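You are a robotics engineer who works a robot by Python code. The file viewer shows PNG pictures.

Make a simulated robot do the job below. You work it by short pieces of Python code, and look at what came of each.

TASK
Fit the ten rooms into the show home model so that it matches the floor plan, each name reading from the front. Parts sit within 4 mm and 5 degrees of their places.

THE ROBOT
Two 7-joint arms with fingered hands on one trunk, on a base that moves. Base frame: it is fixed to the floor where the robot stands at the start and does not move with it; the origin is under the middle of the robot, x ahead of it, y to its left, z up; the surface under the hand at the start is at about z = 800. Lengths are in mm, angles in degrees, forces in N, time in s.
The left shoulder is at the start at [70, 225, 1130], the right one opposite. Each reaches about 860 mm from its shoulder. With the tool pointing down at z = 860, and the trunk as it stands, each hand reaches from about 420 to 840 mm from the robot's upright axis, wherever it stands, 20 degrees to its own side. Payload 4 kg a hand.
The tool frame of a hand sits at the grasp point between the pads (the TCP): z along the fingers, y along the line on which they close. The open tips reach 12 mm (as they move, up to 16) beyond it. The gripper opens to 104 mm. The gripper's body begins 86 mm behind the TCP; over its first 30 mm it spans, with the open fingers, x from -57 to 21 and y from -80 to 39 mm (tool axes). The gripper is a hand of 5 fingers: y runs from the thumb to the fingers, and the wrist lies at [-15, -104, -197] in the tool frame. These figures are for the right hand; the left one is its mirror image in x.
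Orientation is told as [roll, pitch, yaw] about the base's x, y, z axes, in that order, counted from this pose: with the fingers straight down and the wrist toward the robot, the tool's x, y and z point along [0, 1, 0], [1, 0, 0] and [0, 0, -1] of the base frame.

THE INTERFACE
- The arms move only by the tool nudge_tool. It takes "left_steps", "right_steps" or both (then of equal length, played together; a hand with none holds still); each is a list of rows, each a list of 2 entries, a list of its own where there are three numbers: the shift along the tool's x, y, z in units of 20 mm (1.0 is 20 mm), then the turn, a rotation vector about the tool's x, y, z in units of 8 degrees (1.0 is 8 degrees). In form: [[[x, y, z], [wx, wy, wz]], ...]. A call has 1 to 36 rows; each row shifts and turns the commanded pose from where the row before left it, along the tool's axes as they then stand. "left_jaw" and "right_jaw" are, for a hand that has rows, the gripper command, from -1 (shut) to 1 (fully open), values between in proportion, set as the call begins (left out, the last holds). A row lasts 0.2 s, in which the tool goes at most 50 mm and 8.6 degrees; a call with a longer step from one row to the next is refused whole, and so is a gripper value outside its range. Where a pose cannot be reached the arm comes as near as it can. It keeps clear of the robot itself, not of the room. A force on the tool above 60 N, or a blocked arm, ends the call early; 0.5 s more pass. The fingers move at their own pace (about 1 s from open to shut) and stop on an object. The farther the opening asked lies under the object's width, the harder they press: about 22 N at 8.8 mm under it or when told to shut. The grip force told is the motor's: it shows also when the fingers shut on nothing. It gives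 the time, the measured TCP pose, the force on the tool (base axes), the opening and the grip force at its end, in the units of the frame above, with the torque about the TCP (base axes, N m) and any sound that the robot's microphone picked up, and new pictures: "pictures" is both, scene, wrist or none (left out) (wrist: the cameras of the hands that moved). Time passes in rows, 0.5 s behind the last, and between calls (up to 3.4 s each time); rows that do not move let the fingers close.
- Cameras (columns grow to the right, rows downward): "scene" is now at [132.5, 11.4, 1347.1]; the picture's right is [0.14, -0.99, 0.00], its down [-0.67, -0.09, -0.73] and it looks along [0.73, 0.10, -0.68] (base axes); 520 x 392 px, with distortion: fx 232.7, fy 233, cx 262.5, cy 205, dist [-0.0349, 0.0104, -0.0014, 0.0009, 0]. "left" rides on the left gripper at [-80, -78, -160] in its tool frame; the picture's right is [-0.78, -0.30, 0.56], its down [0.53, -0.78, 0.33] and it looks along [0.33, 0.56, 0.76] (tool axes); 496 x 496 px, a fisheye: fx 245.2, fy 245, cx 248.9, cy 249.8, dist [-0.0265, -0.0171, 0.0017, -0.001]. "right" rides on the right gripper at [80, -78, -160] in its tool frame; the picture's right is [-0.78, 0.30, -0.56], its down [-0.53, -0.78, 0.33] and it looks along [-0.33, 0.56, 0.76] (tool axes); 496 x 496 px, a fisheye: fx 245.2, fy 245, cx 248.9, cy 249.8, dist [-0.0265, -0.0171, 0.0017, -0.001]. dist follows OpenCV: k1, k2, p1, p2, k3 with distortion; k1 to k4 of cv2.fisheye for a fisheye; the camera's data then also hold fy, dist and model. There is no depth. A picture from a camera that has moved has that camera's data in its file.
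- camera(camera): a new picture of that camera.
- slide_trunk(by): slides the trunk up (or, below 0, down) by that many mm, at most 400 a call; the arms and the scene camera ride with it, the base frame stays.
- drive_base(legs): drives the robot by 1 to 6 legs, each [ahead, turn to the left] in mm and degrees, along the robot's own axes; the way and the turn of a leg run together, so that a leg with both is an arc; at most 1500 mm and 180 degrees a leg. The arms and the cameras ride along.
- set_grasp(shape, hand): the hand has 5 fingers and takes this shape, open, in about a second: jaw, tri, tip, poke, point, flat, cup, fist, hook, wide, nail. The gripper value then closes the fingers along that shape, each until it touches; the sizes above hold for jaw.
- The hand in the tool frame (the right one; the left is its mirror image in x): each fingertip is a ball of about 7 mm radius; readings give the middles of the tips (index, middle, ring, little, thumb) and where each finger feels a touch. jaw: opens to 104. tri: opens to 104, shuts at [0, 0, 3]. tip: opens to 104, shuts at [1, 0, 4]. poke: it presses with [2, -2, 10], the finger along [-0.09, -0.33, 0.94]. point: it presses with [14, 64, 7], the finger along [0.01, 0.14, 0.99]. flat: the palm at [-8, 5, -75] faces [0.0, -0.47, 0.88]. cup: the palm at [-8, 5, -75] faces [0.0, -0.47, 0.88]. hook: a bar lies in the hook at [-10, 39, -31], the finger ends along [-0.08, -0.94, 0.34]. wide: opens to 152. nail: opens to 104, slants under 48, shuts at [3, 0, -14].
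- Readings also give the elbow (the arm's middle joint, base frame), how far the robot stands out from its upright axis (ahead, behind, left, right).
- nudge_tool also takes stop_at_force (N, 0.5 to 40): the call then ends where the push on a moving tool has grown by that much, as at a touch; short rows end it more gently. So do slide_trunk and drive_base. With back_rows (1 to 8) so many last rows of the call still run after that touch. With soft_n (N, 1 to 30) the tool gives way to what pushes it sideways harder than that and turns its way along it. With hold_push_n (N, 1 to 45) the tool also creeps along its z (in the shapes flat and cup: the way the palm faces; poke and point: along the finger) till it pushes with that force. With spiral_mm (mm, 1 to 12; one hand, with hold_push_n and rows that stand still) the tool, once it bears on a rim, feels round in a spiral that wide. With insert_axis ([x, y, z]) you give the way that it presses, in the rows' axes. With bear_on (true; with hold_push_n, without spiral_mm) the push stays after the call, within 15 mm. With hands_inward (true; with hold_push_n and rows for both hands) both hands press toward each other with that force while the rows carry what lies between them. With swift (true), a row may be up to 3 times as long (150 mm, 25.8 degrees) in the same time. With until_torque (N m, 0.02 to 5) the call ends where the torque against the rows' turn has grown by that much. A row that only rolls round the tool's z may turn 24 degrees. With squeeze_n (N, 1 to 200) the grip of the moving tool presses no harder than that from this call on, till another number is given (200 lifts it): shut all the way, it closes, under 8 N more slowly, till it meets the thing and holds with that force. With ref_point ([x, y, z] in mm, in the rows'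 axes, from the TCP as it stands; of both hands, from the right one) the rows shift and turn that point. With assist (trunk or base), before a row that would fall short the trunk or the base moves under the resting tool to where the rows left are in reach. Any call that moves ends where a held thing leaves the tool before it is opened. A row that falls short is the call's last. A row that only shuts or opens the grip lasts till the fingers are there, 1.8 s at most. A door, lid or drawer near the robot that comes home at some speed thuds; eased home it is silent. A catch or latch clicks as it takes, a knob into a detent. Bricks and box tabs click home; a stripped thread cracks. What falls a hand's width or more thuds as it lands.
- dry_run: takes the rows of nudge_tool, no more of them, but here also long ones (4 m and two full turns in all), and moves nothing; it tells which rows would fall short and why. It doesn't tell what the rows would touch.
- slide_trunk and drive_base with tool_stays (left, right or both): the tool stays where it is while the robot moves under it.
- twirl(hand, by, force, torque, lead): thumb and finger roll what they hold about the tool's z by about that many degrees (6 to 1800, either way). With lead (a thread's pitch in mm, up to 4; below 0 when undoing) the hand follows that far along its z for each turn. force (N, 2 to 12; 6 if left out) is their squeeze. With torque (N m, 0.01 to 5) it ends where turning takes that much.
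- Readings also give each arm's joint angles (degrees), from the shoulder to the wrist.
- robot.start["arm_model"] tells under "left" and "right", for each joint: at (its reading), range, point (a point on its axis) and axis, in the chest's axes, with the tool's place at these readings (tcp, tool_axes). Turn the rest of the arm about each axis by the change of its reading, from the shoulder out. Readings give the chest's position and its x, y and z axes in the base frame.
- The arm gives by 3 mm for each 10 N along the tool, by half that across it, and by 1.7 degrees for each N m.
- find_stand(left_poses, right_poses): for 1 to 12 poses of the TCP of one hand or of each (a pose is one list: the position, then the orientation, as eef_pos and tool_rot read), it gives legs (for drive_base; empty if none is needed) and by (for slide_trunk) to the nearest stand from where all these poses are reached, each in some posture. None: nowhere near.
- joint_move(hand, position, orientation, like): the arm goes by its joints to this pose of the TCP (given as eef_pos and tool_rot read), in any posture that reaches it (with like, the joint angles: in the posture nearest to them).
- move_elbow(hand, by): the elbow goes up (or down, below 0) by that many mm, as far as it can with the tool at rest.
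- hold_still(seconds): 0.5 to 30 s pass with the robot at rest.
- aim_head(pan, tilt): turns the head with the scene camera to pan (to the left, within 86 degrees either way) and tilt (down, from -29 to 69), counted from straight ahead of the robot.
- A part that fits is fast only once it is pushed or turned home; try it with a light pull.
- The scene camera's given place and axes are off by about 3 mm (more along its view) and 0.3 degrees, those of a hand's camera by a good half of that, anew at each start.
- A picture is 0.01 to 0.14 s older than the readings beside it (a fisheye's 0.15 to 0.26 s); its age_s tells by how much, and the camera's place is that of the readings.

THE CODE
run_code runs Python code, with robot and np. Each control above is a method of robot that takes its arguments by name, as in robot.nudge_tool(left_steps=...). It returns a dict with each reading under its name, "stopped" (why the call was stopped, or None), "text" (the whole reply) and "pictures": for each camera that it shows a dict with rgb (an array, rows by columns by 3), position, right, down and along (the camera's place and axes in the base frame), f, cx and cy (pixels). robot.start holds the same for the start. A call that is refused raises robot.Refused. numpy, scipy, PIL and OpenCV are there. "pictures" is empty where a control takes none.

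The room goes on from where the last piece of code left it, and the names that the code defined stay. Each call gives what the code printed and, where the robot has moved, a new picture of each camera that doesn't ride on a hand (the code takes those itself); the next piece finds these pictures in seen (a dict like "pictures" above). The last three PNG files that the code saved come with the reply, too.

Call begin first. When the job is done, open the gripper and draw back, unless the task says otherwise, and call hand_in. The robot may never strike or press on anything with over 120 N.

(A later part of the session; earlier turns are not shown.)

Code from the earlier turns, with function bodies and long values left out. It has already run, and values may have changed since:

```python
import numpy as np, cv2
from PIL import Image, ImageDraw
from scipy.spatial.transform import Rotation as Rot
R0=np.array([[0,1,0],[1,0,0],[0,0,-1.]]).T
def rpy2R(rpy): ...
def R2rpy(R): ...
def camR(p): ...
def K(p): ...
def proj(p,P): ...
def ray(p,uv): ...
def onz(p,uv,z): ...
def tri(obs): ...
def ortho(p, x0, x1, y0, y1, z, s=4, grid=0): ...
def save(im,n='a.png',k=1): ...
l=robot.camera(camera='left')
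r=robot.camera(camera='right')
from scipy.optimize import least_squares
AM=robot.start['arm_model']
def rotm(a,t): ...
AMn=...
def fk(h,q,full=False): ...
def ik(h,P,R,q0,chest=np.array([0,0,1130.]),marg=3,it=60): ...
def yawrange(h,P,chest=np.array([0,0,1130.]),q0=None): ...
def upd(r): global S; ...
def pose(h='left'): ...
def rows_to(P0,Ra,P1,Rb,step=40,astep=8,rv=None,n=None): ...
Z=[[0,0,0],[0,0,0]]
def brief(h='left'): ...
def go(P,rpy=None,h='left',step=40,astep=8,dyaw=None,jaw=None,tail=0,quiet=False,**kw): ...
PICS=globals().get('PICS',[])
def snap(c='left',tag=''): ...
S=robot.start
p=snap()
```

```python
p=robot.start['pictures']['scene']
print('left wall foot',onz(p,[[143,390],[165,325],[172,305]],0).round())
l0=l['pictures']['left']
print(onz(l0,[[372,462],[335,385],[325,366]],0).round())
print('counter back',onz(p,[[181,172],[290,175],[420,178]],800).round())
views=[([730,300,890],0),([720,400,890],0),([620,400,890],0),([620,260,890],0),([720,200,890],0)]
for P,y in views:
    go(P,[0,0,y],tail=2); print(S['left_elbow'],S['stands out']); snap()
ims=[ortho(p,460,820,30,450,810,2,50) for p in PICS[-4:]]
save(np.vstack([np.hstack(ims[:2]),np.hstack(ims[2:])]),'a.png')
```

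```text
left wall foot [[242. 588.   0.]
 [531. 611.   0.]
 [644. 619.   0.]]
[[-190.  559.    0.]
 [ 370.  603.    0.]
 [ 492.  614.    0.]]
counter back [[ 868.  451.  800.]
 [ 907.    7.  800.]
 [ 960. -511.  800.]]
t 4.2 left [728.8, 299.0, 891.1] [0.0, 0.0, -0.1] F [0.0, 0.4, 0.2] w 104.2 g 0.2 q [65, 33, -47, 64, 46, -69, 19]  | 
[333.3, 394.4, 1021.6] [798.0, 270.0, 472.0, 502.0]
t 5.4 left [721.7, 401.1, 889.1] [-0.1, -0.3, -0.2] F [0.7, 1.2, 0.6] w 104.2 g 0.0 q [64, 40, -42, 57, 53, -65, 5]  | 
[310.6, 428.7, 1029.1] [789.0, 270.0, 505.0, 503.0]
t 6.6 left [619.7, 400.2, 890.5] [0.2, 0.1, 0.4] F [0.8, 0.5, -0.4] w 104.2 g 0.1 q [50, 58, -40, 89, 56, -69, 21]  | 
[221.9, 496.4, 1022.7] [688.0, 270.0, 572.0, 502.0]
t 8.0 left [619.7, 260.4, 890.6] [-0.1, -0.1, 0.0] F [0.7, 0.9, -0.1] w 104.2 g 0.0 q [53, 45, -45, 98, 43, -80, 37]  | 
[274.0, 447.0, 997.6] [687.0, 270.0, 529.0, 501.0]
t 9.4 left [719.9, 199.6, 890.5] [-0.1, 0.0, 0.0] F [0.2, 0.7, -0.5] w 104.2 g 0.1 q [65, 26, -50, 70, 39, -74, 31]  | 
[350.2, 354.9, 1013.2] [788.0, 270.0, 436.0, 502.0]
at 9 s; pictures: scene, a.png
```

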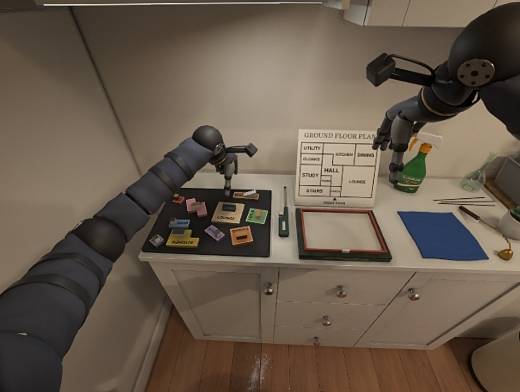

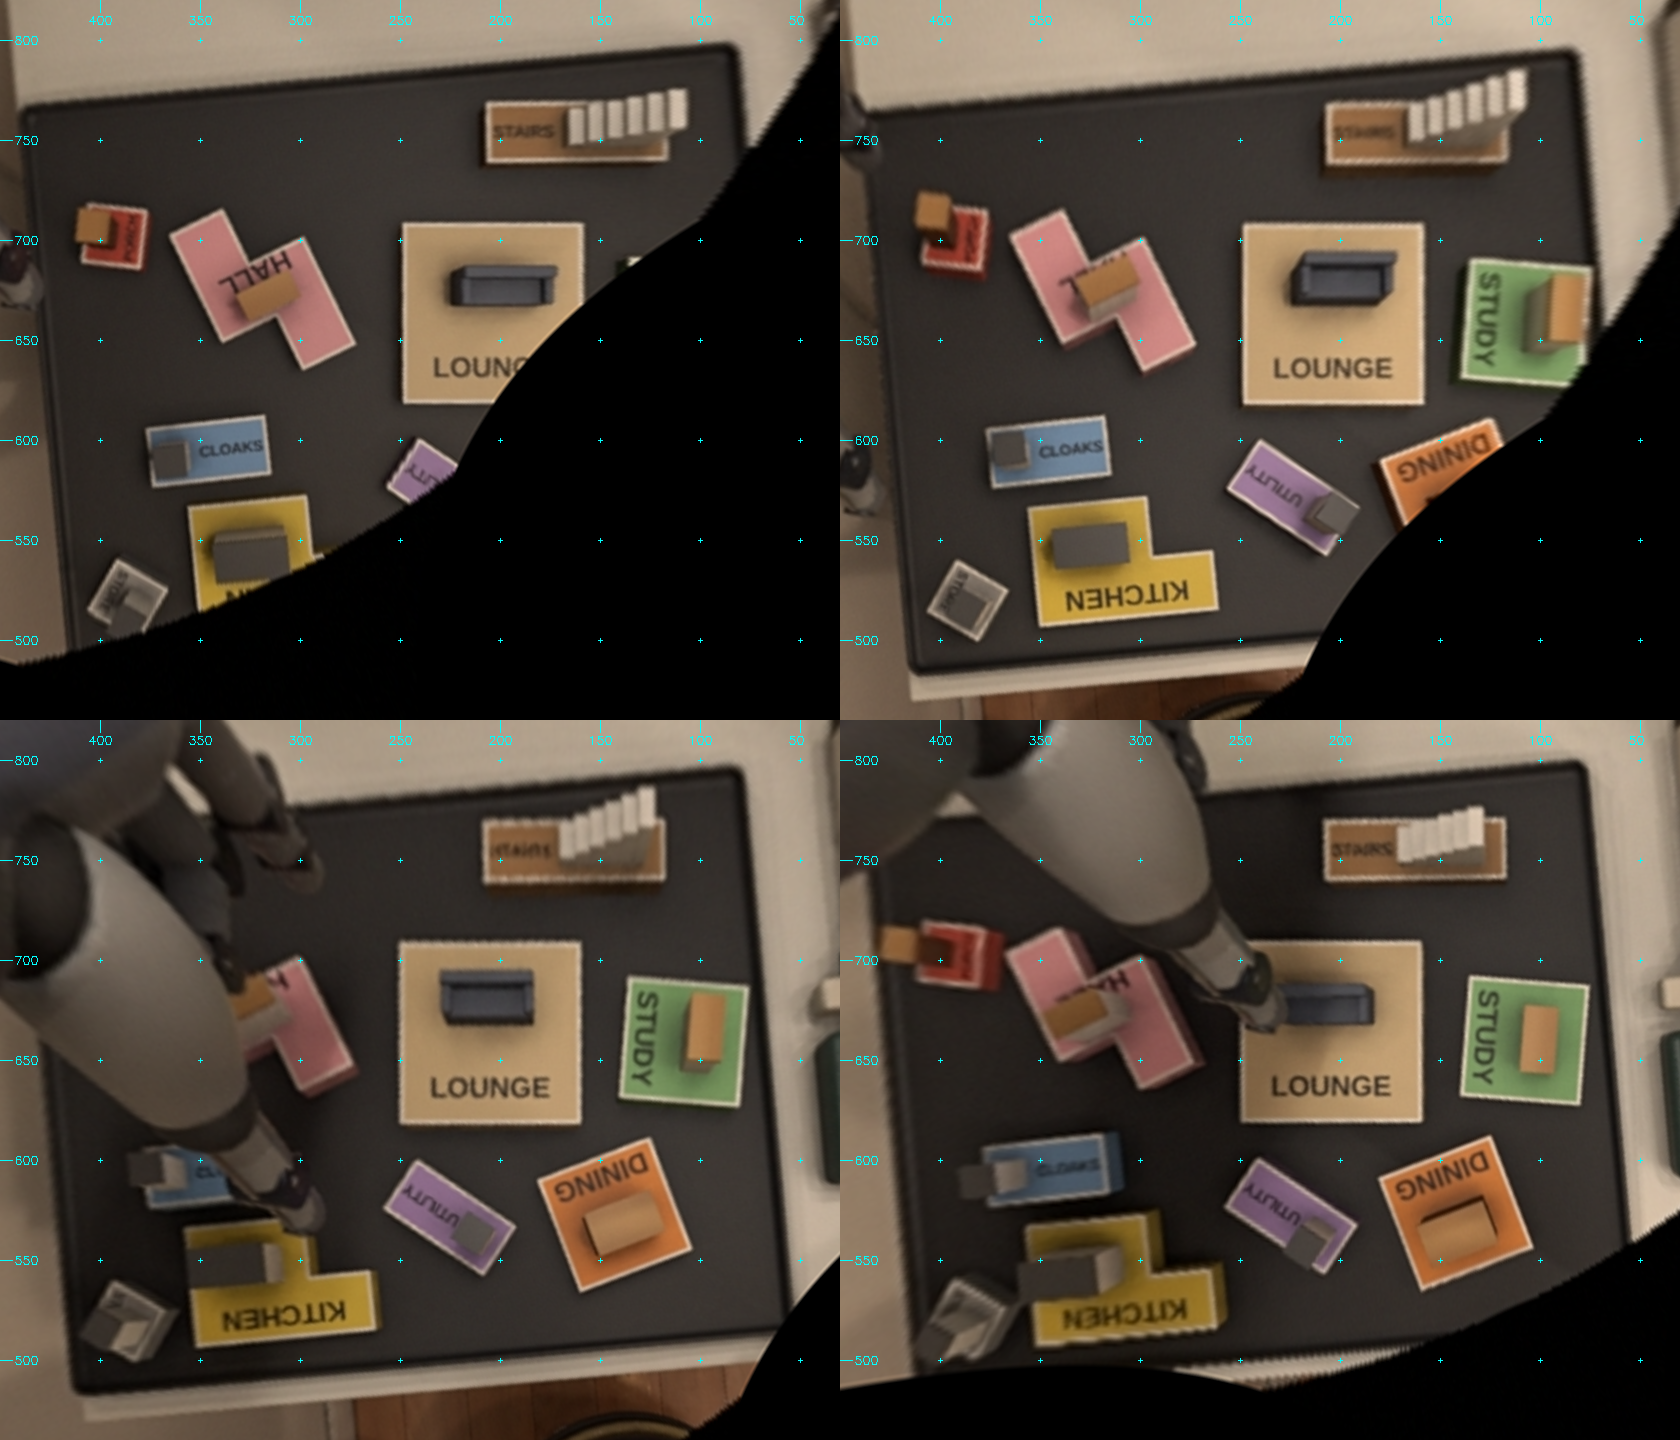

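```python
open('f.py','w').write('''
from scipy.ndimage import map_coordinates, gaussian_filter1d
C=30.
# outlines in (u right, v up) cells, bbox-centred later
SH={'LOUNGE':[(0,0),(3,0),(3,3),(0,3)],'STUDY':[(0,0),(2,0),(2,2),(0,2)],'DINING':[(0,0),(2,0),(2,2),(0,2)],
'UTILITY':[(0,0),(2,0),(2,1),(0,1)],'CLOAKS':[(0,0),(2,0),(2,1),(0,1)],'STAIRS':[(0,0),(3,0),(3,1),(0,1)],
'PORCH':[(0,0),(1,0),(1,1),(0,1)],'STORE':[(0,0),(1,0),(1,1),(0,1)],
'KITCHEN':[(1,0),(3,0),(3,2),(0,2),(0,1),(1,1)],'HALL':[(1,0),(2,0),(2,2),(1,2),(1,3),(0,3),(0,1),(1,1)]}
# lower-left cell of the bbox in the plan (col, row from front)
CELL={'LOUNGE':(4,0),'STUDY':(0,1),'DINING':(5,3),'UTILITY':(0,4),'CLOAKS':(0,3),'STAIRS':(0,0),'PORCH':(3,0),'STORE':(2,1),'KITCHEN':(2,3),'HALL':(2,1)}
def outline(n,ins=0.,c=None):
    c=C if c is None else c
    V=np.array(SH[n],float); V=(V-V.max(0)/2)*c
    e=np.roll(V,-1,0)-V; e/=np.linalg.norm(e,axis=1)[:,None]; nin=np.c_[-e[:,1],e[:,0]]
    return V+ins*(nin+np.roll(nin,1,0))
def uv2w(uv,ps,z):
    uv=np.asarray(uv,float); t=np.radians(ps[2]); u=np.array([np.sin(t),-np.cos(t)]); v=np.array([np.cos(t),np.sin(t)])
    xy=np.array(ps[:2])+uv[...,:1]*u+uv[...,1:2]*v
    return np.concatenate([xy,np.broadcast_to(z,xy.shape[:-1])[...,None]],-1)
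def w2uv(P,ps):
    t=np.radians(ps[2]); u=np.array([np.sin(t),-np.cos(t)]); v=np.array([np.cos(t),np.sin(t)]); d=np.asarray(P,float)[...,:2]-np.array(ps[:2])
    return np.stack([d@u,d@v],-1)
def samp(ch,uv): return map_coordinates(ch,[uv[...,1],uv[...,0]],order=3,mode='nearest',prefilter=False)
def chan(p,k='min'):
    from scipy.ndimage import spline_filter
    key='_c'+k
    if key not in p:
        a=p['rgb'].astype(float)
        c={'min':a.min(2),'b':a[...,2],'g':a[...,1],'r':a[...,0],'y':a.mean(2),'rg':a[...,0]-a[...,1]}[k]
        p[key]=spline_filter(c,3)
    return p[key]
def ridges(p,n,ps,z,ins=1.,rng=3.,sp=3.,tf=None,thr=10):
    V=outline(n,ins); out=[]; ch=chan(p,'b'); ts=np.arange(-rng-2.5,rng+2.51,0.25)
    for i in range(len(V)):
        a,b=V[i],V[(i+1)%len(V)]; L=np.linalg.norm(b-a); e=(b-a)/L; nn=np.array([-e[1],e[0]])
        for s in np.linspace(4,L-4,max(2,int((L-8)/sp)+1)):
            Q=a+e*(s+np.array([-1.2,0,1.2]))[:,None,None]+nn*ts[None,:,None]
            W=uv2w(Q,ps,z) if tf is None else tf(Q)
            uv=proj(p,W)
            if p['cam']!='scene' and np.hypot(*(uv[1,len(ts)//2]-[248,248]))>243: continue
            pr=samp(ch,uv).mean(0); k=10
            sc=pr[k:-k]-np.maximum(pr[:-2*k],pr[2*k:])
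            cand=[j for j in range(k,len(pr)-k) if pr[j]>=pr[j-1] and pr[j]>pr[j+1] and sc[j-k]>thr]
            if not cand: continue
            j=max(cand,key=lambda j:sc[j-k])
            # centre of the bright band at half height on each side
            lo=min(pr[j-k:j]); hi=min(pr[j:j+k+1])
            jl=j
            while pr[jl]>(pr[j]+lo)/2 and jl>0: jl-=1
            jr=j
            while pr[jr]>(pr[j]+hi)/2 and jr<len(pr)-1: jr+=1
            fl=jl+((pr[j]+lo)/2-pr[jl])/(pr[jl+1]-pr[jl]+1e-9); fr=jr-((pr[j]+hi)/2-pr[jr])/(pr[jr-1]-pr[jr]+1e-9)
            t=ts[0]+0.25*(fl+fr)/2
            q=a+e*s+nn*t
            W=uv2w(q,ps,z) if tf is None else tf(q)
            out.append((i,*proj(p,W),sc[j-k],t,0.25*(fr-fl)))
    return np.array(out).reshape(-1,6)
def edgeres(n,uvl,idx,ins,c=None):
    V=outline(n,ins,c); e=np.roll(V,-1,0)-V; e/=np.linalg.norm(e,axis=1)[:,None]; nin=np.c_[-e[:,1],e[:,0]]
    return ((uvl-V[idx])*nin[idx]).sum(1)
def drawp(im,box,s,W,col=(0,255,255),closed=True):
    x0,x1,y0,y1=box; pts=np.c_[(y1-W[:,1])*s,(x1-W[:,0])*s]
    cv2.polylines(im,[np.round(pts*16).astype(np.int32)],closed,col,1,cv2.LINE_AA,4)
''')
exec(open('f.py').read())
PS={'LOUNGE':[664,204.5,0],'STUDY':[660,107,-94],'DINING':[574,142,-159.5],'UTILITY':[572,224.5,146],'CLOAKS':[595,346,5.5],'STAIRS':[754.5,162.5,0],'PORCH':[702,393,-95],'STORE':[520,387,-121],'KITCHEN':[541,309,-175],'HALL':[675.5,319,-152]}
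def fit1(ps_list,n,ps,z,ins=1.,rngs=(4,2,1.2),verbose=True,thr=10):
    ps=np.array(ps,float)
    for rg in rngs:
        obs=[(p,ridges(p,n,ps,z,ins,rg,thr=thr)) for p in ps_list]
        obs=[(p,o) for p,o in obs if len(o)]
        W=np.vstack([onz(p,o[:,1:3],z) for p,o in obs]); idx=np.concatenate([o[:,0] for p,o in obs]).astype(int)
        r=least_squares(lambda x:edgeres(n,w2uv(W,x),idx,ins),ps,loss='cauchy',f_scale=0.4); ps=r.x
    if verbose: print(n,ps.round(2),'n',np.bincount(idx),'mad',np.median(np.abs(r.fun)).round(2))
    return ps
for n in PS: PS[n]=fit1(PICS,n,PS[n],810.5,0.8)
box=(460,820,30,450); im=ortho(PICS[3],*box,810.5,4)
for n in PS: drawp(im,box,4,uv2w(outline(n,0),PS[n],0))
save(im)
```

```text
LOUNGE [6.6330e+02 2.0435e+02 6.0000e-02] n [111 143 144 151] mad 0.39
STUDY [659.81 108.21 -94.39] n [79 64 57 51] mad 0.24
DINING [ 573.11  142.24 -159.1 ] n [74 60 17 51] mad 0.34
UTILITY [572.12 224.64 146.11] n [67 29 72 24] mad 0.29
CLOAKS [594.54 346.03   6.3 ] n [71 31 81 15] mad 0.36
STAIRS [754.58 162.49   1.15] n [130  29  61  41] mad 0.5
PORCH [702.02 392.9  -95.87] n [ 9 27 23 25] mad 0.36
STORE [ 520.37  386.75 -121.46] n [29  9 20 31] mad 0.41
KITCHEN [ 541.11  308.86 -174.52] n [99 72 70 25 40 35] mad 0.33
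HALL [ 675.27  318.96 -154.16] n [21 81 24 47 28 85 38 25] mad 0.34
at 9 s; pictures: a.png
```

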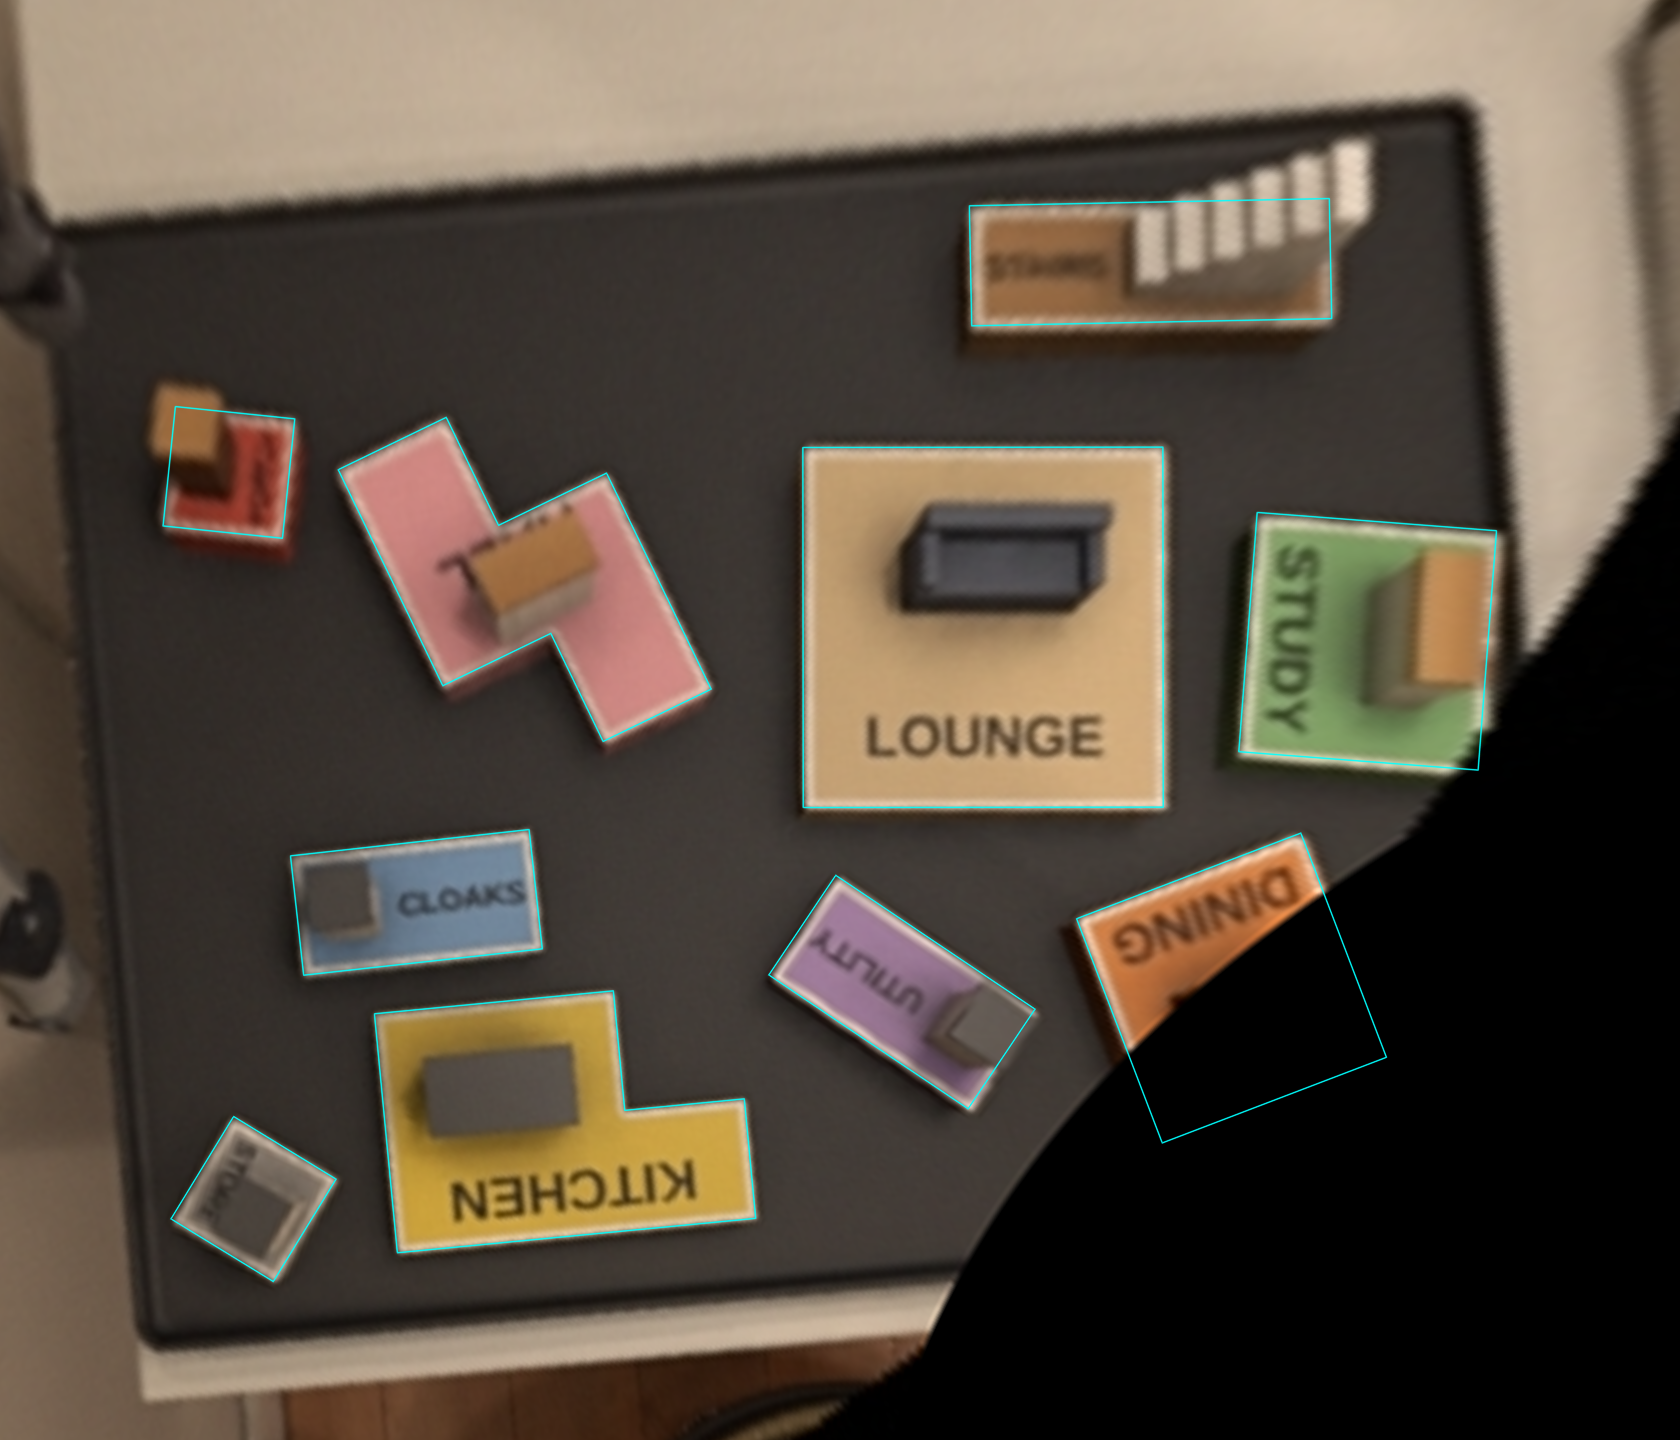

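```python
np.set_printoptions(suppress=True,precision=2,linewidth=160)
p=robot.start['pictures']['scene']; r0=r['pictures']['right']; l0=l['pictures']['left']
print('cab corner',tri([(p,[335,21]),(r0,[345,27])]), tri([(p,[365,26]),(r0,[368,35])]))
print('plan TL',tri([(p,[299,129]),(r0,[200.5,104]),(l0,[350,74.5])]))
print('plan BL',tri([(p,[295,205]),(r0,[137.5,205.5]),(l0,[408,167.5])]))
def yawrange2(h,P,base,zc=1130,y0=-30):
    Rz=Rot.from_euler('z',base[2],degrees=True).as_matrix()
    Pl=Rz.T@(np.array(P,float)-[base[0],base[1],0]); chest=np.array([0,0,zc])
    q1,ok=ik(h,Pl,rpy2R([0,0,y0-base[2]]),AMn[h]['at'],chest)
    if not ok: return None
    out=[]
    for s in (-1,1):
        q=q1; y=y0
        while abs(y)<240:
            q2,ok=ik(h,Pl,rpy2R([0,0,y+s*5-base[2]]),q,chest)
            if not ok or np.abs(q2-q).max()>30: break
            q=q2;y+=s*5
        out.append(y)
    return out
pts={'STORE':[520,387],'PORCH':[702,393],'KIT':[548,325],'HALL':[672,318],'UTIL':[565,210],'STAIRS':[755,140],'DIN':[565,140],'FL':[680,-60],'NL':[560,-70],'FR':[690,-220],'NR':[600,-220]}
for base in ([90,-10,-20],[120,-20,-20],[120,-20,-30],[140,-20,-10]):
    print(base,{k:yawrange2('left',P+[835],base) for k,P in pts.items()})
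```

```text
cab corner (array([ 948.94,  -83.91, 1296.44]), [array([ 3.92, -2.83]), array([-6.23, -1.55])]) (array([ 721.92, -109.74, 1299.05]), [array([-0.16,  0.09]), array([0.31, 0.11])])
plan TL (array([ 866.23,   -5.12, 1015.09]), [array([-0.68, -0.48]), array([0.17, 1.34]), array([ 0.01, -0.33])])
plan BL (array([741.96, -15.65, 796.59]), [array([-1.01, -1.23]), array([1.34, 1.74]), array([0.28, 1.04])])
[90, -10, -20] {'STORE': [-200, 240], 'PORCH': [-160, 165], 'KIT': [-240, 110], 'HALL': [-190, 130], 'UTIL': [-240, 0], 'STAIRS': [-185, 140], 'DIN': [-225, -10], 'FL': [-220, 110], 'NL': [-240, 60], 'FR': [-130, 60], 'NR': [-185, 95]}
[120, -20, -20] {'STORE': [-180, 240], 'PORCH': [-170, 150], 'KIT': [-215, 10], 'HALL': [-195, 125], 'UTIL': [-240, -25], 'STAIRS': [-200, 120], 'DIN': None, 'FL': [-235, 90], 'NL': [-240, 55], 'FR': [-150, 80], 'NR': [-235, 90]}
[120, -20, -30] {'STORE': [-130, 45], 'PORCH': [-170, 35], 'KIT': [-165, 10], 'HALL': [-195, 15], 'UTIL': [-240, -30], 'STAIRS': [-210, 110], 'DIN': None, 'FL': [-240, 80], 'NL': [-240, 45], 'FR': [-190, 115], 'NR': [-240, 65]}
[140, -20, -10] {'STORE': [-205, 35], 'PORCH': [-170, 150], 'KIT': [-220, 10], 'HALL': [-200, 125], 'UTIL': [-240, -20], 'STAIRS': [-195, 135], 'DIN': [-240, -30], 'FL': [-225, 95], 'NL': [-240, 60], 'FR': [-135, 45], 'NR': [-180, 55]}
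at 9 s; pictures: none, as the robot has not moved
```

```python
go([580,270,1000],[0,0,0])
upd(robot.drive_base(legs=[[85,-17]])); print(S['text'])
```

```text
t 10.8 left [581.6, 269.8, 999.3] [0.1, -0.3, 0.0] F [0.9, 0.4, 0.5] w 104.2 g 0.0 q [62, 49, -40, 106, 52, -94, 38]  | 
t: 12.5
left_eef_pos: [721.1, 74.7, 999.2]
left_tool_rot: [-0.1, 0.0, -16.9]
left_ft_force: [0.2, 0.3, -0.8]
left_moment: [-0.02, -0.01, -0.02]
left_grip_width: 104.2
left_grasp_force: 0.0
left_shape: tip
left_fingertips: [[0.5, 58.0, 2.2], [9.1, -4.3, -46.5], [24.8, -7.0, -54.8], [35.8, -7.4, -61.9], [-1.0, -59.9, 2.1]]
left_joint angles: [62.4, 48.5, -40.0, 106.1, 52.7, -93.7, 38.2]
left_elbow: [490.5, 348.5, 1036.8]
right_eef_pos: [560.7, -334.0, 1108.8]
right_tool_rot: [0.0, 0.2, -17.0]
right_ft_force: [0.3, 0.5, -0.8]
right_moment: [-0.01, -0.02, 0.01]
right_grip_width: 103.9
right_grasp_force: 0.1
right_shape: jaw
right_fingertips: [[6.0, 58.4, 3.0], [-11.5, 58.9, 3.9], [-29.0, 59.2, 0.1], [-43.2, 56.3, -18.8], [-0.1, -59.7, 1.8]]
right_joint angles: [91.4, 40.0, -58.7, 106.4, -114.1, 103.0, -123.9]
right_elbow: [276.6, -518.9, 1148.1]
trunk travel left (down, up): [-625.0, 315.0]
robot x, y, heading: [81.2, -10.0, -17.0]
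stands out: [650.0, 270.0, 545.0, 502.0]
chest position: [84.9, -14.1, 1130.2]
chest axes: [[0.9563, -0.2923, -0.0009], [0.2923, 0.9563, 0.0005], [0.0008, -0.0007, 1.0]]
head pan, tilt: [7.9, 42.8]
at 13 s; pictures: scene
```

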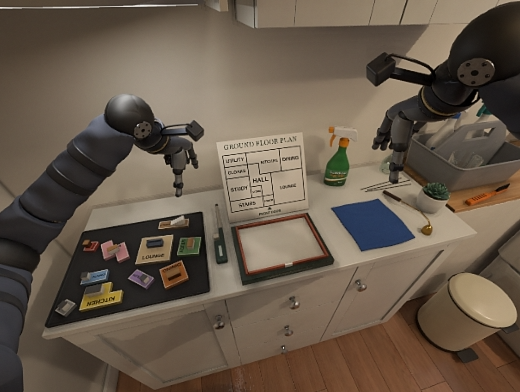

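```python
N0=len(PICS)
views=[([700,260,890],0),([680,330,890],20),([640,200,890],-45),([660,130,890],-90),([660,250,890],-90),([580,260,890],-135),([590,130,890],-150),([600,100,890],-80),([640,100,900],-20)]
for P,y in views:
    go(P,[0,0,y],tail=3,jaw=-0.3); print('   elbow',S['left_elbow']); snap()
    if S['stopped']: break
ims=[ortho(p,460,820,30,450,810.5,1.3,0) for p in PICS[N0:]]
save(np.vstack([np.hstack(ims[i:i+3]) for i in (0,3,6)]),'a.png')
```

```text
t 14.6 left [699.2, 260.4, 890.4] [0.0, -0.3, -0.4] F [-0.6, -0.1, 0.8] w 35.2 g 0.0 q [30, 80, -32, 112, 54, -66, 49]  | 
   elbow [359.1, 477.5, 1076.9]
t 15.9 left [680.2, 330.7, 889.9] [0.4, 0.0, 20.5] F [0.5, 0.2, -0.2] w 35.2 g 0.2 q [24, 91, -33, 114, 52, -67, 71]  | 
   elbow [331.1, 492.7, 1132.1]
t 18.4 left [638.3, 200.7, 890.2] [-0.3, -0.2, -45.2] F [-0.2, 0.7, -0.4] w 35.2 g 0.1 q [25, 86, -31, 116, 86, -49, -1]  | 
   elbow [340.7, 485.9, 1108.1]
t 20.4 left [661.7, 129.3, 890.8] [-0.3, 0.0, -90.1] F [0.4, -0.2, 0.6] w 35.2 g 0.1 q [44, 59, -34, 94, 97, -81, -50]  | 
   elbow [431.5, 407.4, 1016.3]
t 22.1 left [658.9, 249.3, 890.5] [0.4, -0.1, -89.9] F [-0.3, 0.5, -0.7] w 35.2 g 0.1 q [34, 72, -27, 88, 109, -82, -67]  | 
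   elbow [379.9, 460.4, 1049.8]
t 23.9 left [580.7, 260.9, 889.7] [-0.4, 0.0, -135.0] F [0.6, 0.9, -0.3] w 35.2 g 0.1 q [37, 72, -31, 92, 112, -106, -98]  | 
   elbow [385.0, 454.9, 1050.6]
t 25.6 left [589.1, 129.6, 889.3] [0.0, -0.1, -149.9] F [0.2, -0.2, -0.3] w 35.2 g 0.1 q [58, 55, -52, 92, 110, -106, -94]  | 
   elbow [467.0, 380.0, 1034.0]
t 28.1 left [601.0, 100.5, 891.3] [0.5, -0.1, -80.3] F [0.1, 0.1, -1.2] w 35.2 g 0.1 q [49, 71, -49, 114, 96, -63, -29]  | 
   elbow [399.8, 449.4, 1059.5]
t 30.4 left [640.6, 101.3, 899.5] [0.1, -0.2, -19.7] F [0.6, -0.2, 0.4] w 35.2 g 0.1 q [51, 66, -52, 125, 51, -76, 51]  | 
   elbow [421.2, 430.0, 1046.3]
at 30 s; pictures: scene, a.png
```

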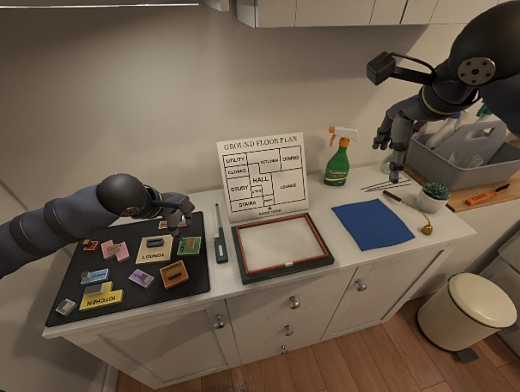

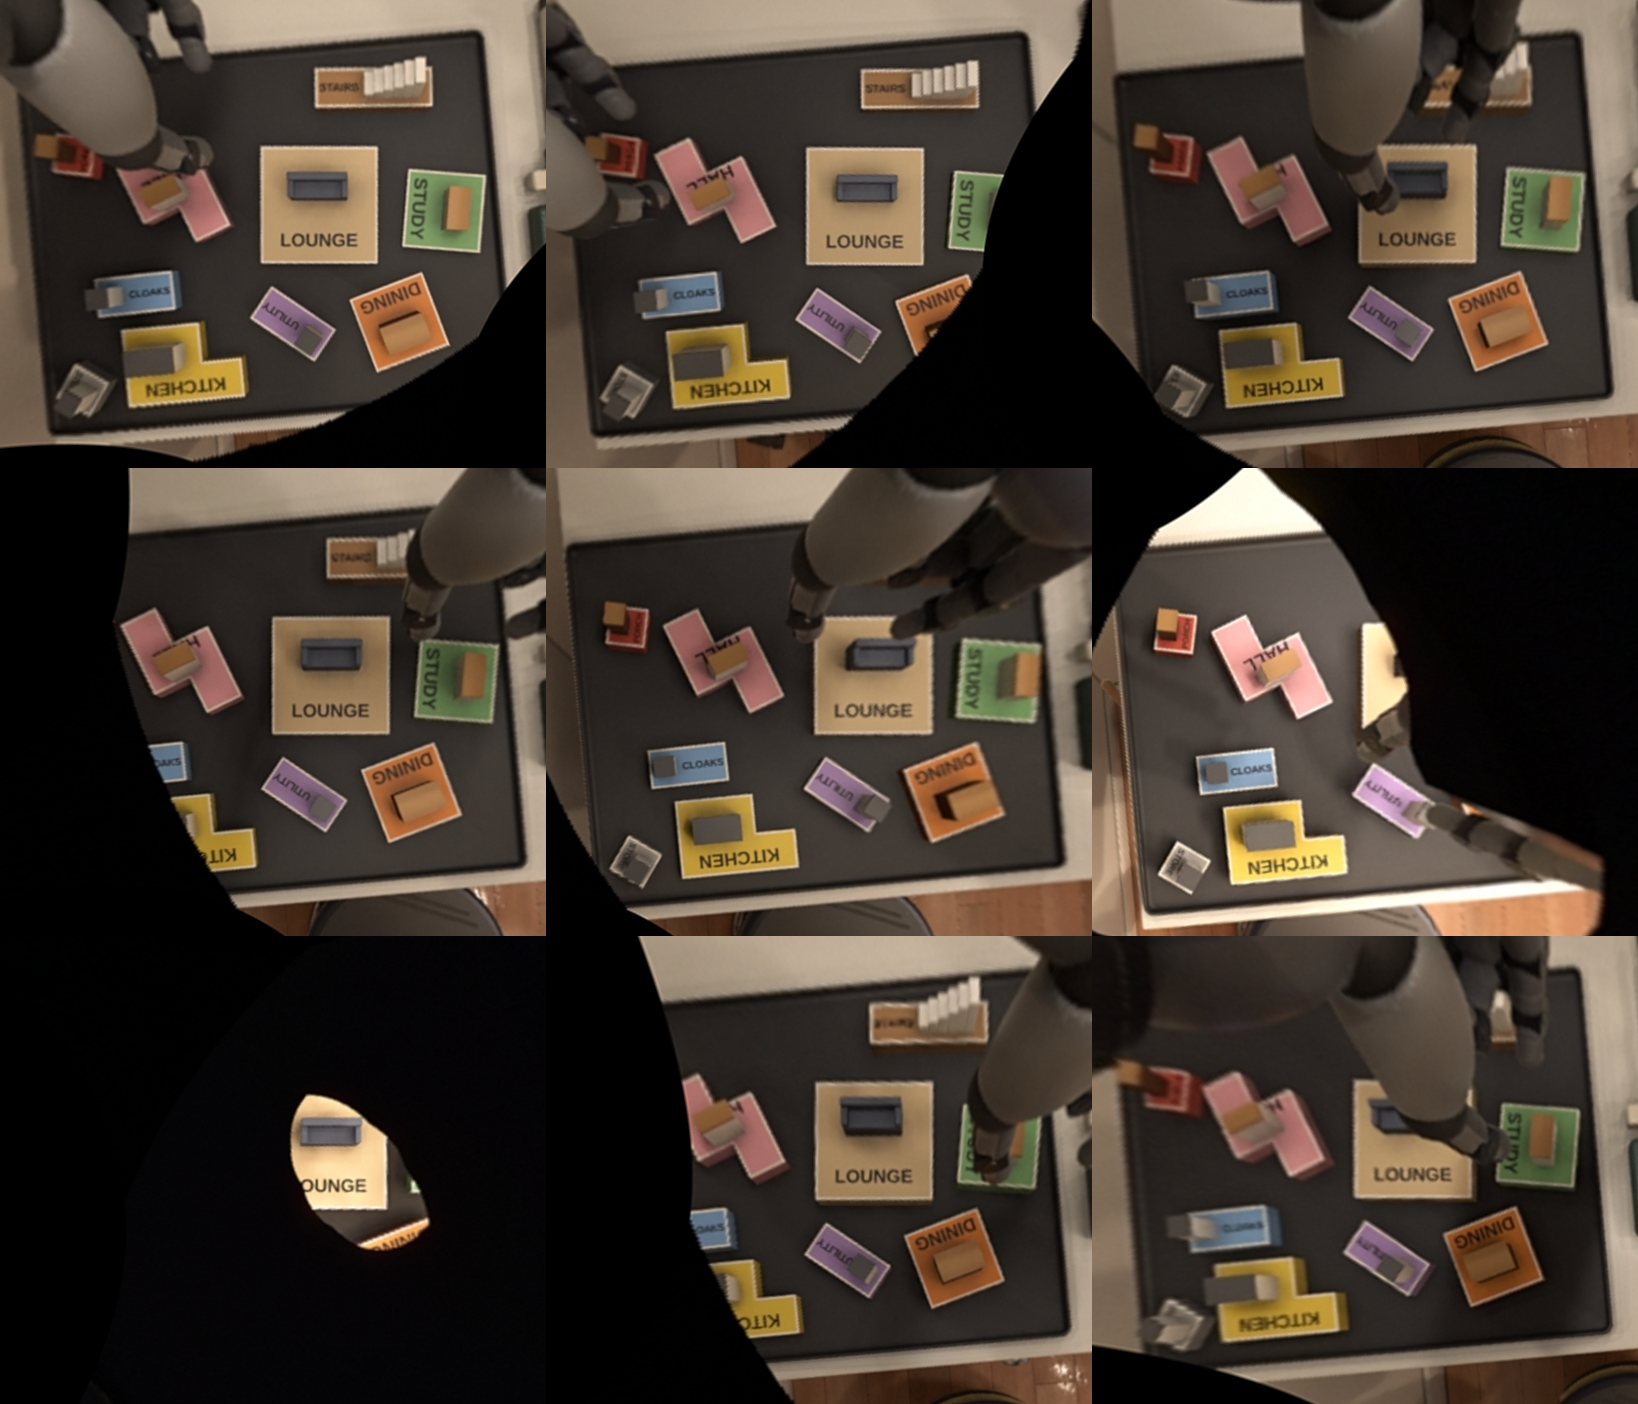

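```python
open('b.py','w').write('''
def adj(p,d,dv=None):
    # d: mount delta in camera axes (rot deg, trans mm); dv: per-view delta about the camera, base axes
    Rc=camR(p); Rn=Rc@Rot.from_rotvec(np.radians(d[:3])).as_matrix(); pos=p['position']+Rc@d[3:6]
    if dv is not None:
        Rn=Rot.from_rotvec(np.radians(dv[:3])).as_matrix()@Rn; pos=pos+dv[3:6]
    q=dict(p); q.update(right=Rn[:,0],down=Rn[:,1],along=Rn[:,2],position=pos); return q
''')
exec(open('b.py').read())
use=[p for i,p in enumerate(PICS) if i not in (N0+5,N0+6)]
for p in use: chan(p,'b')
names=list(PS)
D=np.zeros(6); DV=np.zeros((len(use),6)); zt=810.5; cc=30.; ins=0.8
for it,rg in enumerate((3,1.5,1.2)):
    OB=[]
    for i,p in enumerate(use):
        q=adj(p,D,DV[i])
        for k,n in enumerate(names):
            d=np.array(PS[n][:2])-q['position'][:2]
            if np.linalg.norm(d)>230: continue
            o=ridges(q,n,PS[n],zt,ins,rg,sp=5)
            if len(o): OB.append((i,k,o))
    camr=[[ (ray(use[i],o[:,1:3])@camR(use[i])) for i,k,o in OB]][0]
    def unpack(x): return x[:6],x[6],x[7],x[8],x[9:39].reshape(-1,3),x[39:].reshape(-1,6)
    def res(x):
        D,zt,cc,ins,ps,DV=unpack(x); qs=[adj(p,D,DV[i]) for i,p in enumerate(use)]; Rs=[np.array([q['right'],q['down'],q['along']]) for q in qs]; out=[]
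        for (i,k,o),rc in zip(OB,camr):
            rr=rc@Rs[i]; W=qs[i]['position']+rr*((zt-qs[i]['position'][2])/rr[:,2])[:,None]
            e=edgeres(names[k],w2uv(W,ps[k]),o[:,0].astype(int),ins,cc)/0.35
            out.append(np.sign(e)*np.sqrt(np.log1p(e*e)))
        return np.concatenate(out+[D[:3]/0.2,D[3:]/1.5,(DV[:,:3]/0.06).ravel(),(DV[:,3:]/0.25).ravel()])
    x0=np.r_[D,zt,cc,ins,np.array([PS[n] for n in names]).ravel(),DV.ravel()]
    rs=least_squares(res,x0,max_nfev=12,x_scale=1.0)
    D,zt,cc,ins,ps,DV=unpack(rs.x)
    for k,n in enumerate(names): PS[n]=ps[k].copy()
    print(it,D,zt,cc,ins,'med',np.median(np.abs(rs.fun))*0.35,len(rs.fun))
print(DV); print(PS)
cov=np.linalg.inv(rs.jac.T@rs.jac); print(np.sqrt(np.diag(cov))[:12])
print('width',np.median(np.concatenate([o[:,5] for i,k,o in OB])))
```

```text
0 [-0.13 -0.01  0.06  3.02  1.83 -2.89] 811.2716583356762 29.902561327188852 1.035588816972618 med 0.0774077906151069 3131
1 [-0.16  0.    0.09  3.05  1.72 -2.83] 811.2806128934576 29.9022561704142 1.0367791418120345 med 0.08209769264349301 3447
2 [-0.16  0.    0.09  3.04  1.72 -2.83] 811.2877791578932 29.900575296736356 1.035941602856044 med 0.0793565829715809 3450
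[[-0.02  0.1  -0.01 -0.37 -0.31  0.11]
 [ 0.03  0.01 -0.01  0.38 -0.16  1.2 ]
 [-0.05  0.03 -0.04 -0.32  0.19  0.29]
 [-0.04 -0.12  0.01 -0.11  0.27  0.42]
 [-0.02 -0.01 -0.05  0.47 -0.35 -0.39]
 [ 0.01  0.07 -0.02 -0.75  0.43 -0.85]
 [-0.01 -0.05  0.03  0.29 -0.46  0.4 ]
 [ 0.02 -0.09  0.18  0.17  0.4  -0.2 ]
 [ 0.06 -0.07 -0.06  0.37  0.24 -0.6 ]
 [ 0.21 -0.01  0.02  0.12  0.89 -0.3 ]
 [-0.11 -0.07 -0.12  0.11 -0.8   0.12]
 [ 0.05  0.05  0.   -0.3   0.02 -0.3 ]
 [-0.02 -0.06  0.08 -0.07 -0.36  0.11]]
{'LOUNGE': array([658.56, 202.27,   0.02]), 'STUDY': array([654.17, 106.45, -94.48]), 'DINING': array([ 568.82,  140.66, -159.2 ]), 'UTILITY': array([567.33, 222.4 , 146.03]), 'CLOAKS': array([589.96, 343.88,   6.22]), 'STAIRS': array([748.89, 160.58,   0.59]), 'PORCH': array([696.92, 390.71, -96.9 ]), 'STORE': array([ 515.86,  384.25, -119.95]), 'KITCHEN': array([ 536.94,  306.81, -174.44]), 'HALL': array([ 670.28,  316.88, -153.89])}
[0.04 0.03 0.05 0.85 0.52 1.14 1.52 0.03 0.02 0.18 0.18 0.07]
width 2.4407830426697794
at 30 s; pictures: none, as the robot has not moved
```

```python
def bundle(use,OB,D,zt,cc,ins,PS,old,sv=(0.08,0.4),dpr=(0.2,1.8)):
    camr=[(ray(use[i],o[:,1:3])@camR(use[i])) for i,k,o in OB]
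    def unpack(x): return x[:6],x[6],x[7],x[8],x[9:39].reshape(-1,3),x[39:42],x[42:].reshape(-1,6)
    def res(x):
        D,zt,cc,ins,ps,B,DV=unpack(x); qs=[adj(p,D,DV[i]) for i,p in enumerate(use)]; Rs=[np.array([q['right'],q['down'],q['along']]) for q in qs]; out=[]
        Rb=Rot.from_euler('z',B[2],degrees=True).as_matrix()
        for (i,k,o),rc in zip(OB,camr):
            rr=rc@Rs[i]; W=qs[i]['position']+rr*((zt-qs[i]['position'][2])/rr[:,2])[:,None]
            if i in old: W=(W-[630,250,0])@Rb.T+[630+B[0],250+B[1],0]
            e=edgeres(names[k],w2uv(W,ps[k]),o[:,0].astype(int),ins,cc)/0.35
            out.append(np.sign(e)*np.sqrt(np.log1p(e*e)))
        return np.concatenate(out+[D[:3]/dpr[0],D[3:]/dpr[1],B/10,(DV[:,:3]/sv[0]).ravel(),(DV[:,3:]/sv[1]).ravel()])
    x0=np.r_[D,zt,cc,ins,np.array([PS[n] for n in names]).ravel(),0,0,0,np.zeros(6*len(use))]
    rs=least_squares(res,x0,max_nfev=20); cov=np.linalg.inv(rs.jac.T@rs.jac); print('sd',np.sqrt(np.diag(cov))[:12])
    return unpack(rs.x)
o_=bundle(use,OB,D,zt,cc,ins,PS,range(6))
for a in o_: print(a)
p=PICS[-1]
Pt,Rt=p['tcp']
print('cam in tool',Rt.T@(p['position']-Pt), 'delta in tool',Rt.T@camR(p)@o_[0][3:])
for p in PICS: Pt,Rt=p['tcp']; print(Rt.T@(p['position']-Pt),np.degrees(Rot.from_matrix((Rt.T@camR(p))@(PICS[0]['tcp'][1].T@camR(PICS[0])).T).as_rotvec()))
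p=PICS[-1]; Pt,Rt=p['tcp']
im=cv2.resize(p['rgb'],None,fx=8,fy=8,interpolation=cv2.INTER_CUBIC)
for q,col in ((p,(255,0,0)),(adj(p,o_[0]),(0,255,0))):
    for f in (0,4):
        X=Pt+Rt@np.array(S['left_fingertips'][f]); uv=proj(q,X); rad=7/np.linalg.norm(X-q['position'])*245
        cv2.circle(im,tuple(np.round((uv+.5)*8-.5).astype(int).tolist()),int(rad*8),col,1,cv2.LINE_AA)
save(im[220*8:360*8,200*8:330*8])
```

```text
sd [0.05 0.04 0.07 1.03 0.65 1.38 1.84 0.05 0.02 0.28 0.28 0.09]
[-0.17 -0.03  0.07  3.1   1.44 -2.79]
811.6164796114434
29.873951236377824
1.0384151874054668
[[ 658.44  202.15    0.03]
 [ 654.07  106.45  -94.47]
 [ 568.81  140.59 -159.19]
 [ 567.3   222.23  146.05]
 [ 589.86  343.61    6.24]
 [ 748.69  160.53    0.59]
 [ 696.74  390.45  -96.92]
 [ 515.82  383.92 -119.93]
 [ 536.91  306.55 -174.41]
 [ 670.13  316.66 -153.87]]
[-0.55 -0.09 -0.04]
[[-0.    0.07  0.   -0.28 -0.48  0.06]
 [ 0.03  0.02  0.01  0.65 -0.15  1.33]
 [-0.08  0.01 -0.03 -0.35  0.26  0.38]
 [-0.08 -0.15  0.03 -0.06  0.29  0.43]
 [ 0.   -0.02 -0.03  0.8  -0.49 -0.43]
 [ 0.02  0.01 -0.02 -0.77  0.56 -0.91]
 [-0.   -0.03  0.01  0.05 -0.54  0.44]
 [-0.02 -0.06  0.17 -0.1   0.43 -0.15]
 [ 0.06 -0.07 -0.08  0.28  0.32 -0.65]
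 [ 0.19 -0.   -0.    0.18  1.12 -0.32]
 [-0.06 -0.06 -0.13  0.12 -1.    0.22]
 [ 0.08  0.01 -0.01 -0.35  0.05 -0.44]
 [ 0.   -0.05  0.08 -0.19 -0.37  0.02]]
cam in tool [ -79.7   -77.76 -160.01] delta in tool [-2.57 -3.59  0.07]
[ -78.8   -77.08 -159.87] [0. 0. 0.]
[ -79.03  -77.06 -158.1 ] [-0.09 -0.08  0.05]
[ -79.35  -77.09 -160.17] [ 0.22  0.1  -0.09]
[ -80.6   -78.05 -160.25] [ 0.    0.07 -0.12]
[ -80.38  -77.82 -160.4 ] [ 0.15  0.11 -0.09]
[ -80.38  -76.1  -160.26] [ 0.16  0.11 -0.08]
[ -78.44  -76.62 -159.8 ] [ 0.31 -0.13 -0.09]
[ -79.69  -77.4  -160.96] [ 0.13 -0.08  0.11]
[ -79.68  -76.87 -161.55] [ 0.12 -0.01 -0.08]
[ -81.27  -76.06 -160.48] [0.17 0.19 0.06]
[ -79.65  -79.46 -159.8 ] [0.14 0.1  0.03]
[ -80.38  -77.29 -159.74] [0.13 0.01 0.04]
[ -80.34  -78.08 -160.14] [ 0.13 -0.02 -0.11]
[ -79.02  -77.69 -160.03] [ 0.06 -0.02 -0.08]
[ -79.7   -77.76 -160.01] [0.29 0.01 0.03]
at 30 s; pictures: a.png
```

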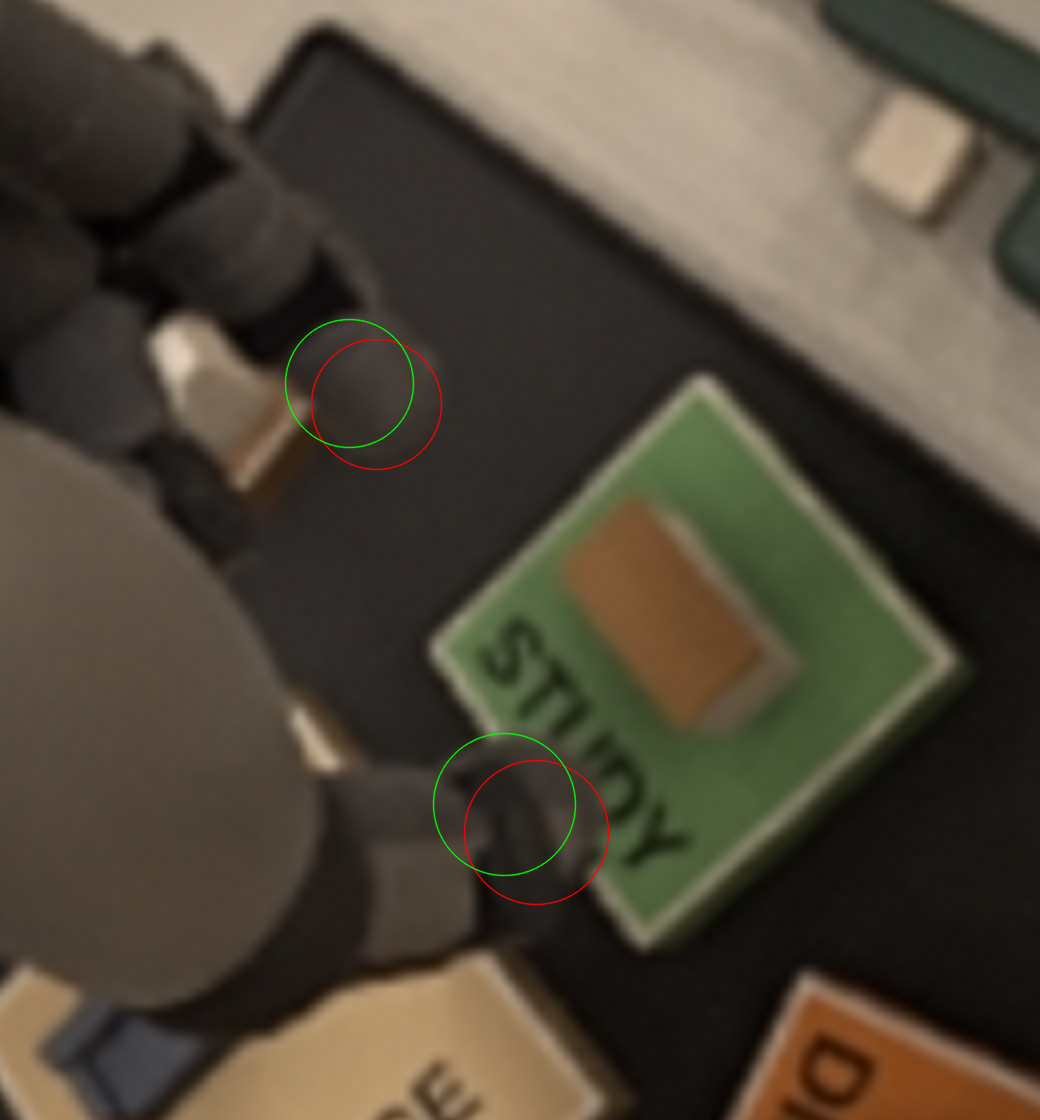

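```python
N1=len(PICS)
views=[([650,20,930],5),([690,-70,900],5),([640,-110,900],5),([690,-140,900],5),([660,-190,900],-40),([630,-220,900],-85),([620,-130,900],-85)]
for P,y in views:
    go(P,[0,0,y],tail=3); print('   elbow',S['left_elbow']); snap()
    if S['stopped']: break
ims=[ortho(adj(p,D),490,750,-310,-10,820,2,50) for p in PICS[N1+1:]]
save(np.vstack([np.hstack(ims[i:i+3]) for i in (0,3)]),'a.png')
save(PICS[N1+2]['rgb'],'l.png',3)
```

```text
t 32.1 left [649.5, 17.2, 931.3] [0.0, 0.4, 5.0] F [-0.1, -0.5, 0.8] w 35.2 g 0.1 q [62, 41, -56, 118, 39, -108, 76]  | 
   elbow [497.3, 309.4, 1016.7]
t 33.3 left [690.3, -68.0, 897.9] [-0.1, 0.4, 5.0] F [-0.1, -0.4, 0.2] w 35.2 g 0.0 q [64, 27, -62, 100, 32, -102, 76]  | 
   elbow [521.6, 227.6, 1009.3]
t 34.5 left [639.3, -110.9, 899.9] [-0.1, -0.3, 5.0] F [-0.9, 0.1, -0.6] w 35.3 g 0.1 q [64, 20, -64, 104, 29, -110, 82]  | 
   elbow [523.1, 188.8, 998.2]
t 35.6 left [689.8, -139.1, 901.1] [0.0, -0.1, 4.9] F [-0.6, 0.4, 0.4] w 35.3 g 0.0 q [68, 15, -65, 89, 29, -102, 78]  | 
   elbow [526.4, 160.6, 1013.7]
t 37.6 left [660.9, -191.0, 900.2] [0.1, 0.0, -39.9] F [-0.9, 0.1, -0.7] w 35.3 g 0.2 q [68, 19, -66, 92, 44, -78, 41]  | 
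   elbow [528.6, 184.0, 1018.9]
t 39.5 left [629.9, -220.4, 898.8] [-0.2, -0.3, -84.8] F [-0.3, 0.9, 0.1] w 35.3 g 0.2 q [69, 17, -63, 81, 74, -69, -12]  | 
   elbow [528.6, 171.6, 1022.9]
t 41.0 left [620.6, -127.9, 901.5] [-0.2, 0.3, -85.3] F [0.3, -0.4, 0.8] w 35.3 g 0.1 q [65, 31, -60, 96, 78, -71, -13]  | 
   elbow [517.0, 253.3, 1015.6]
at 41 s; pictures: scene, a.png, l.png
```

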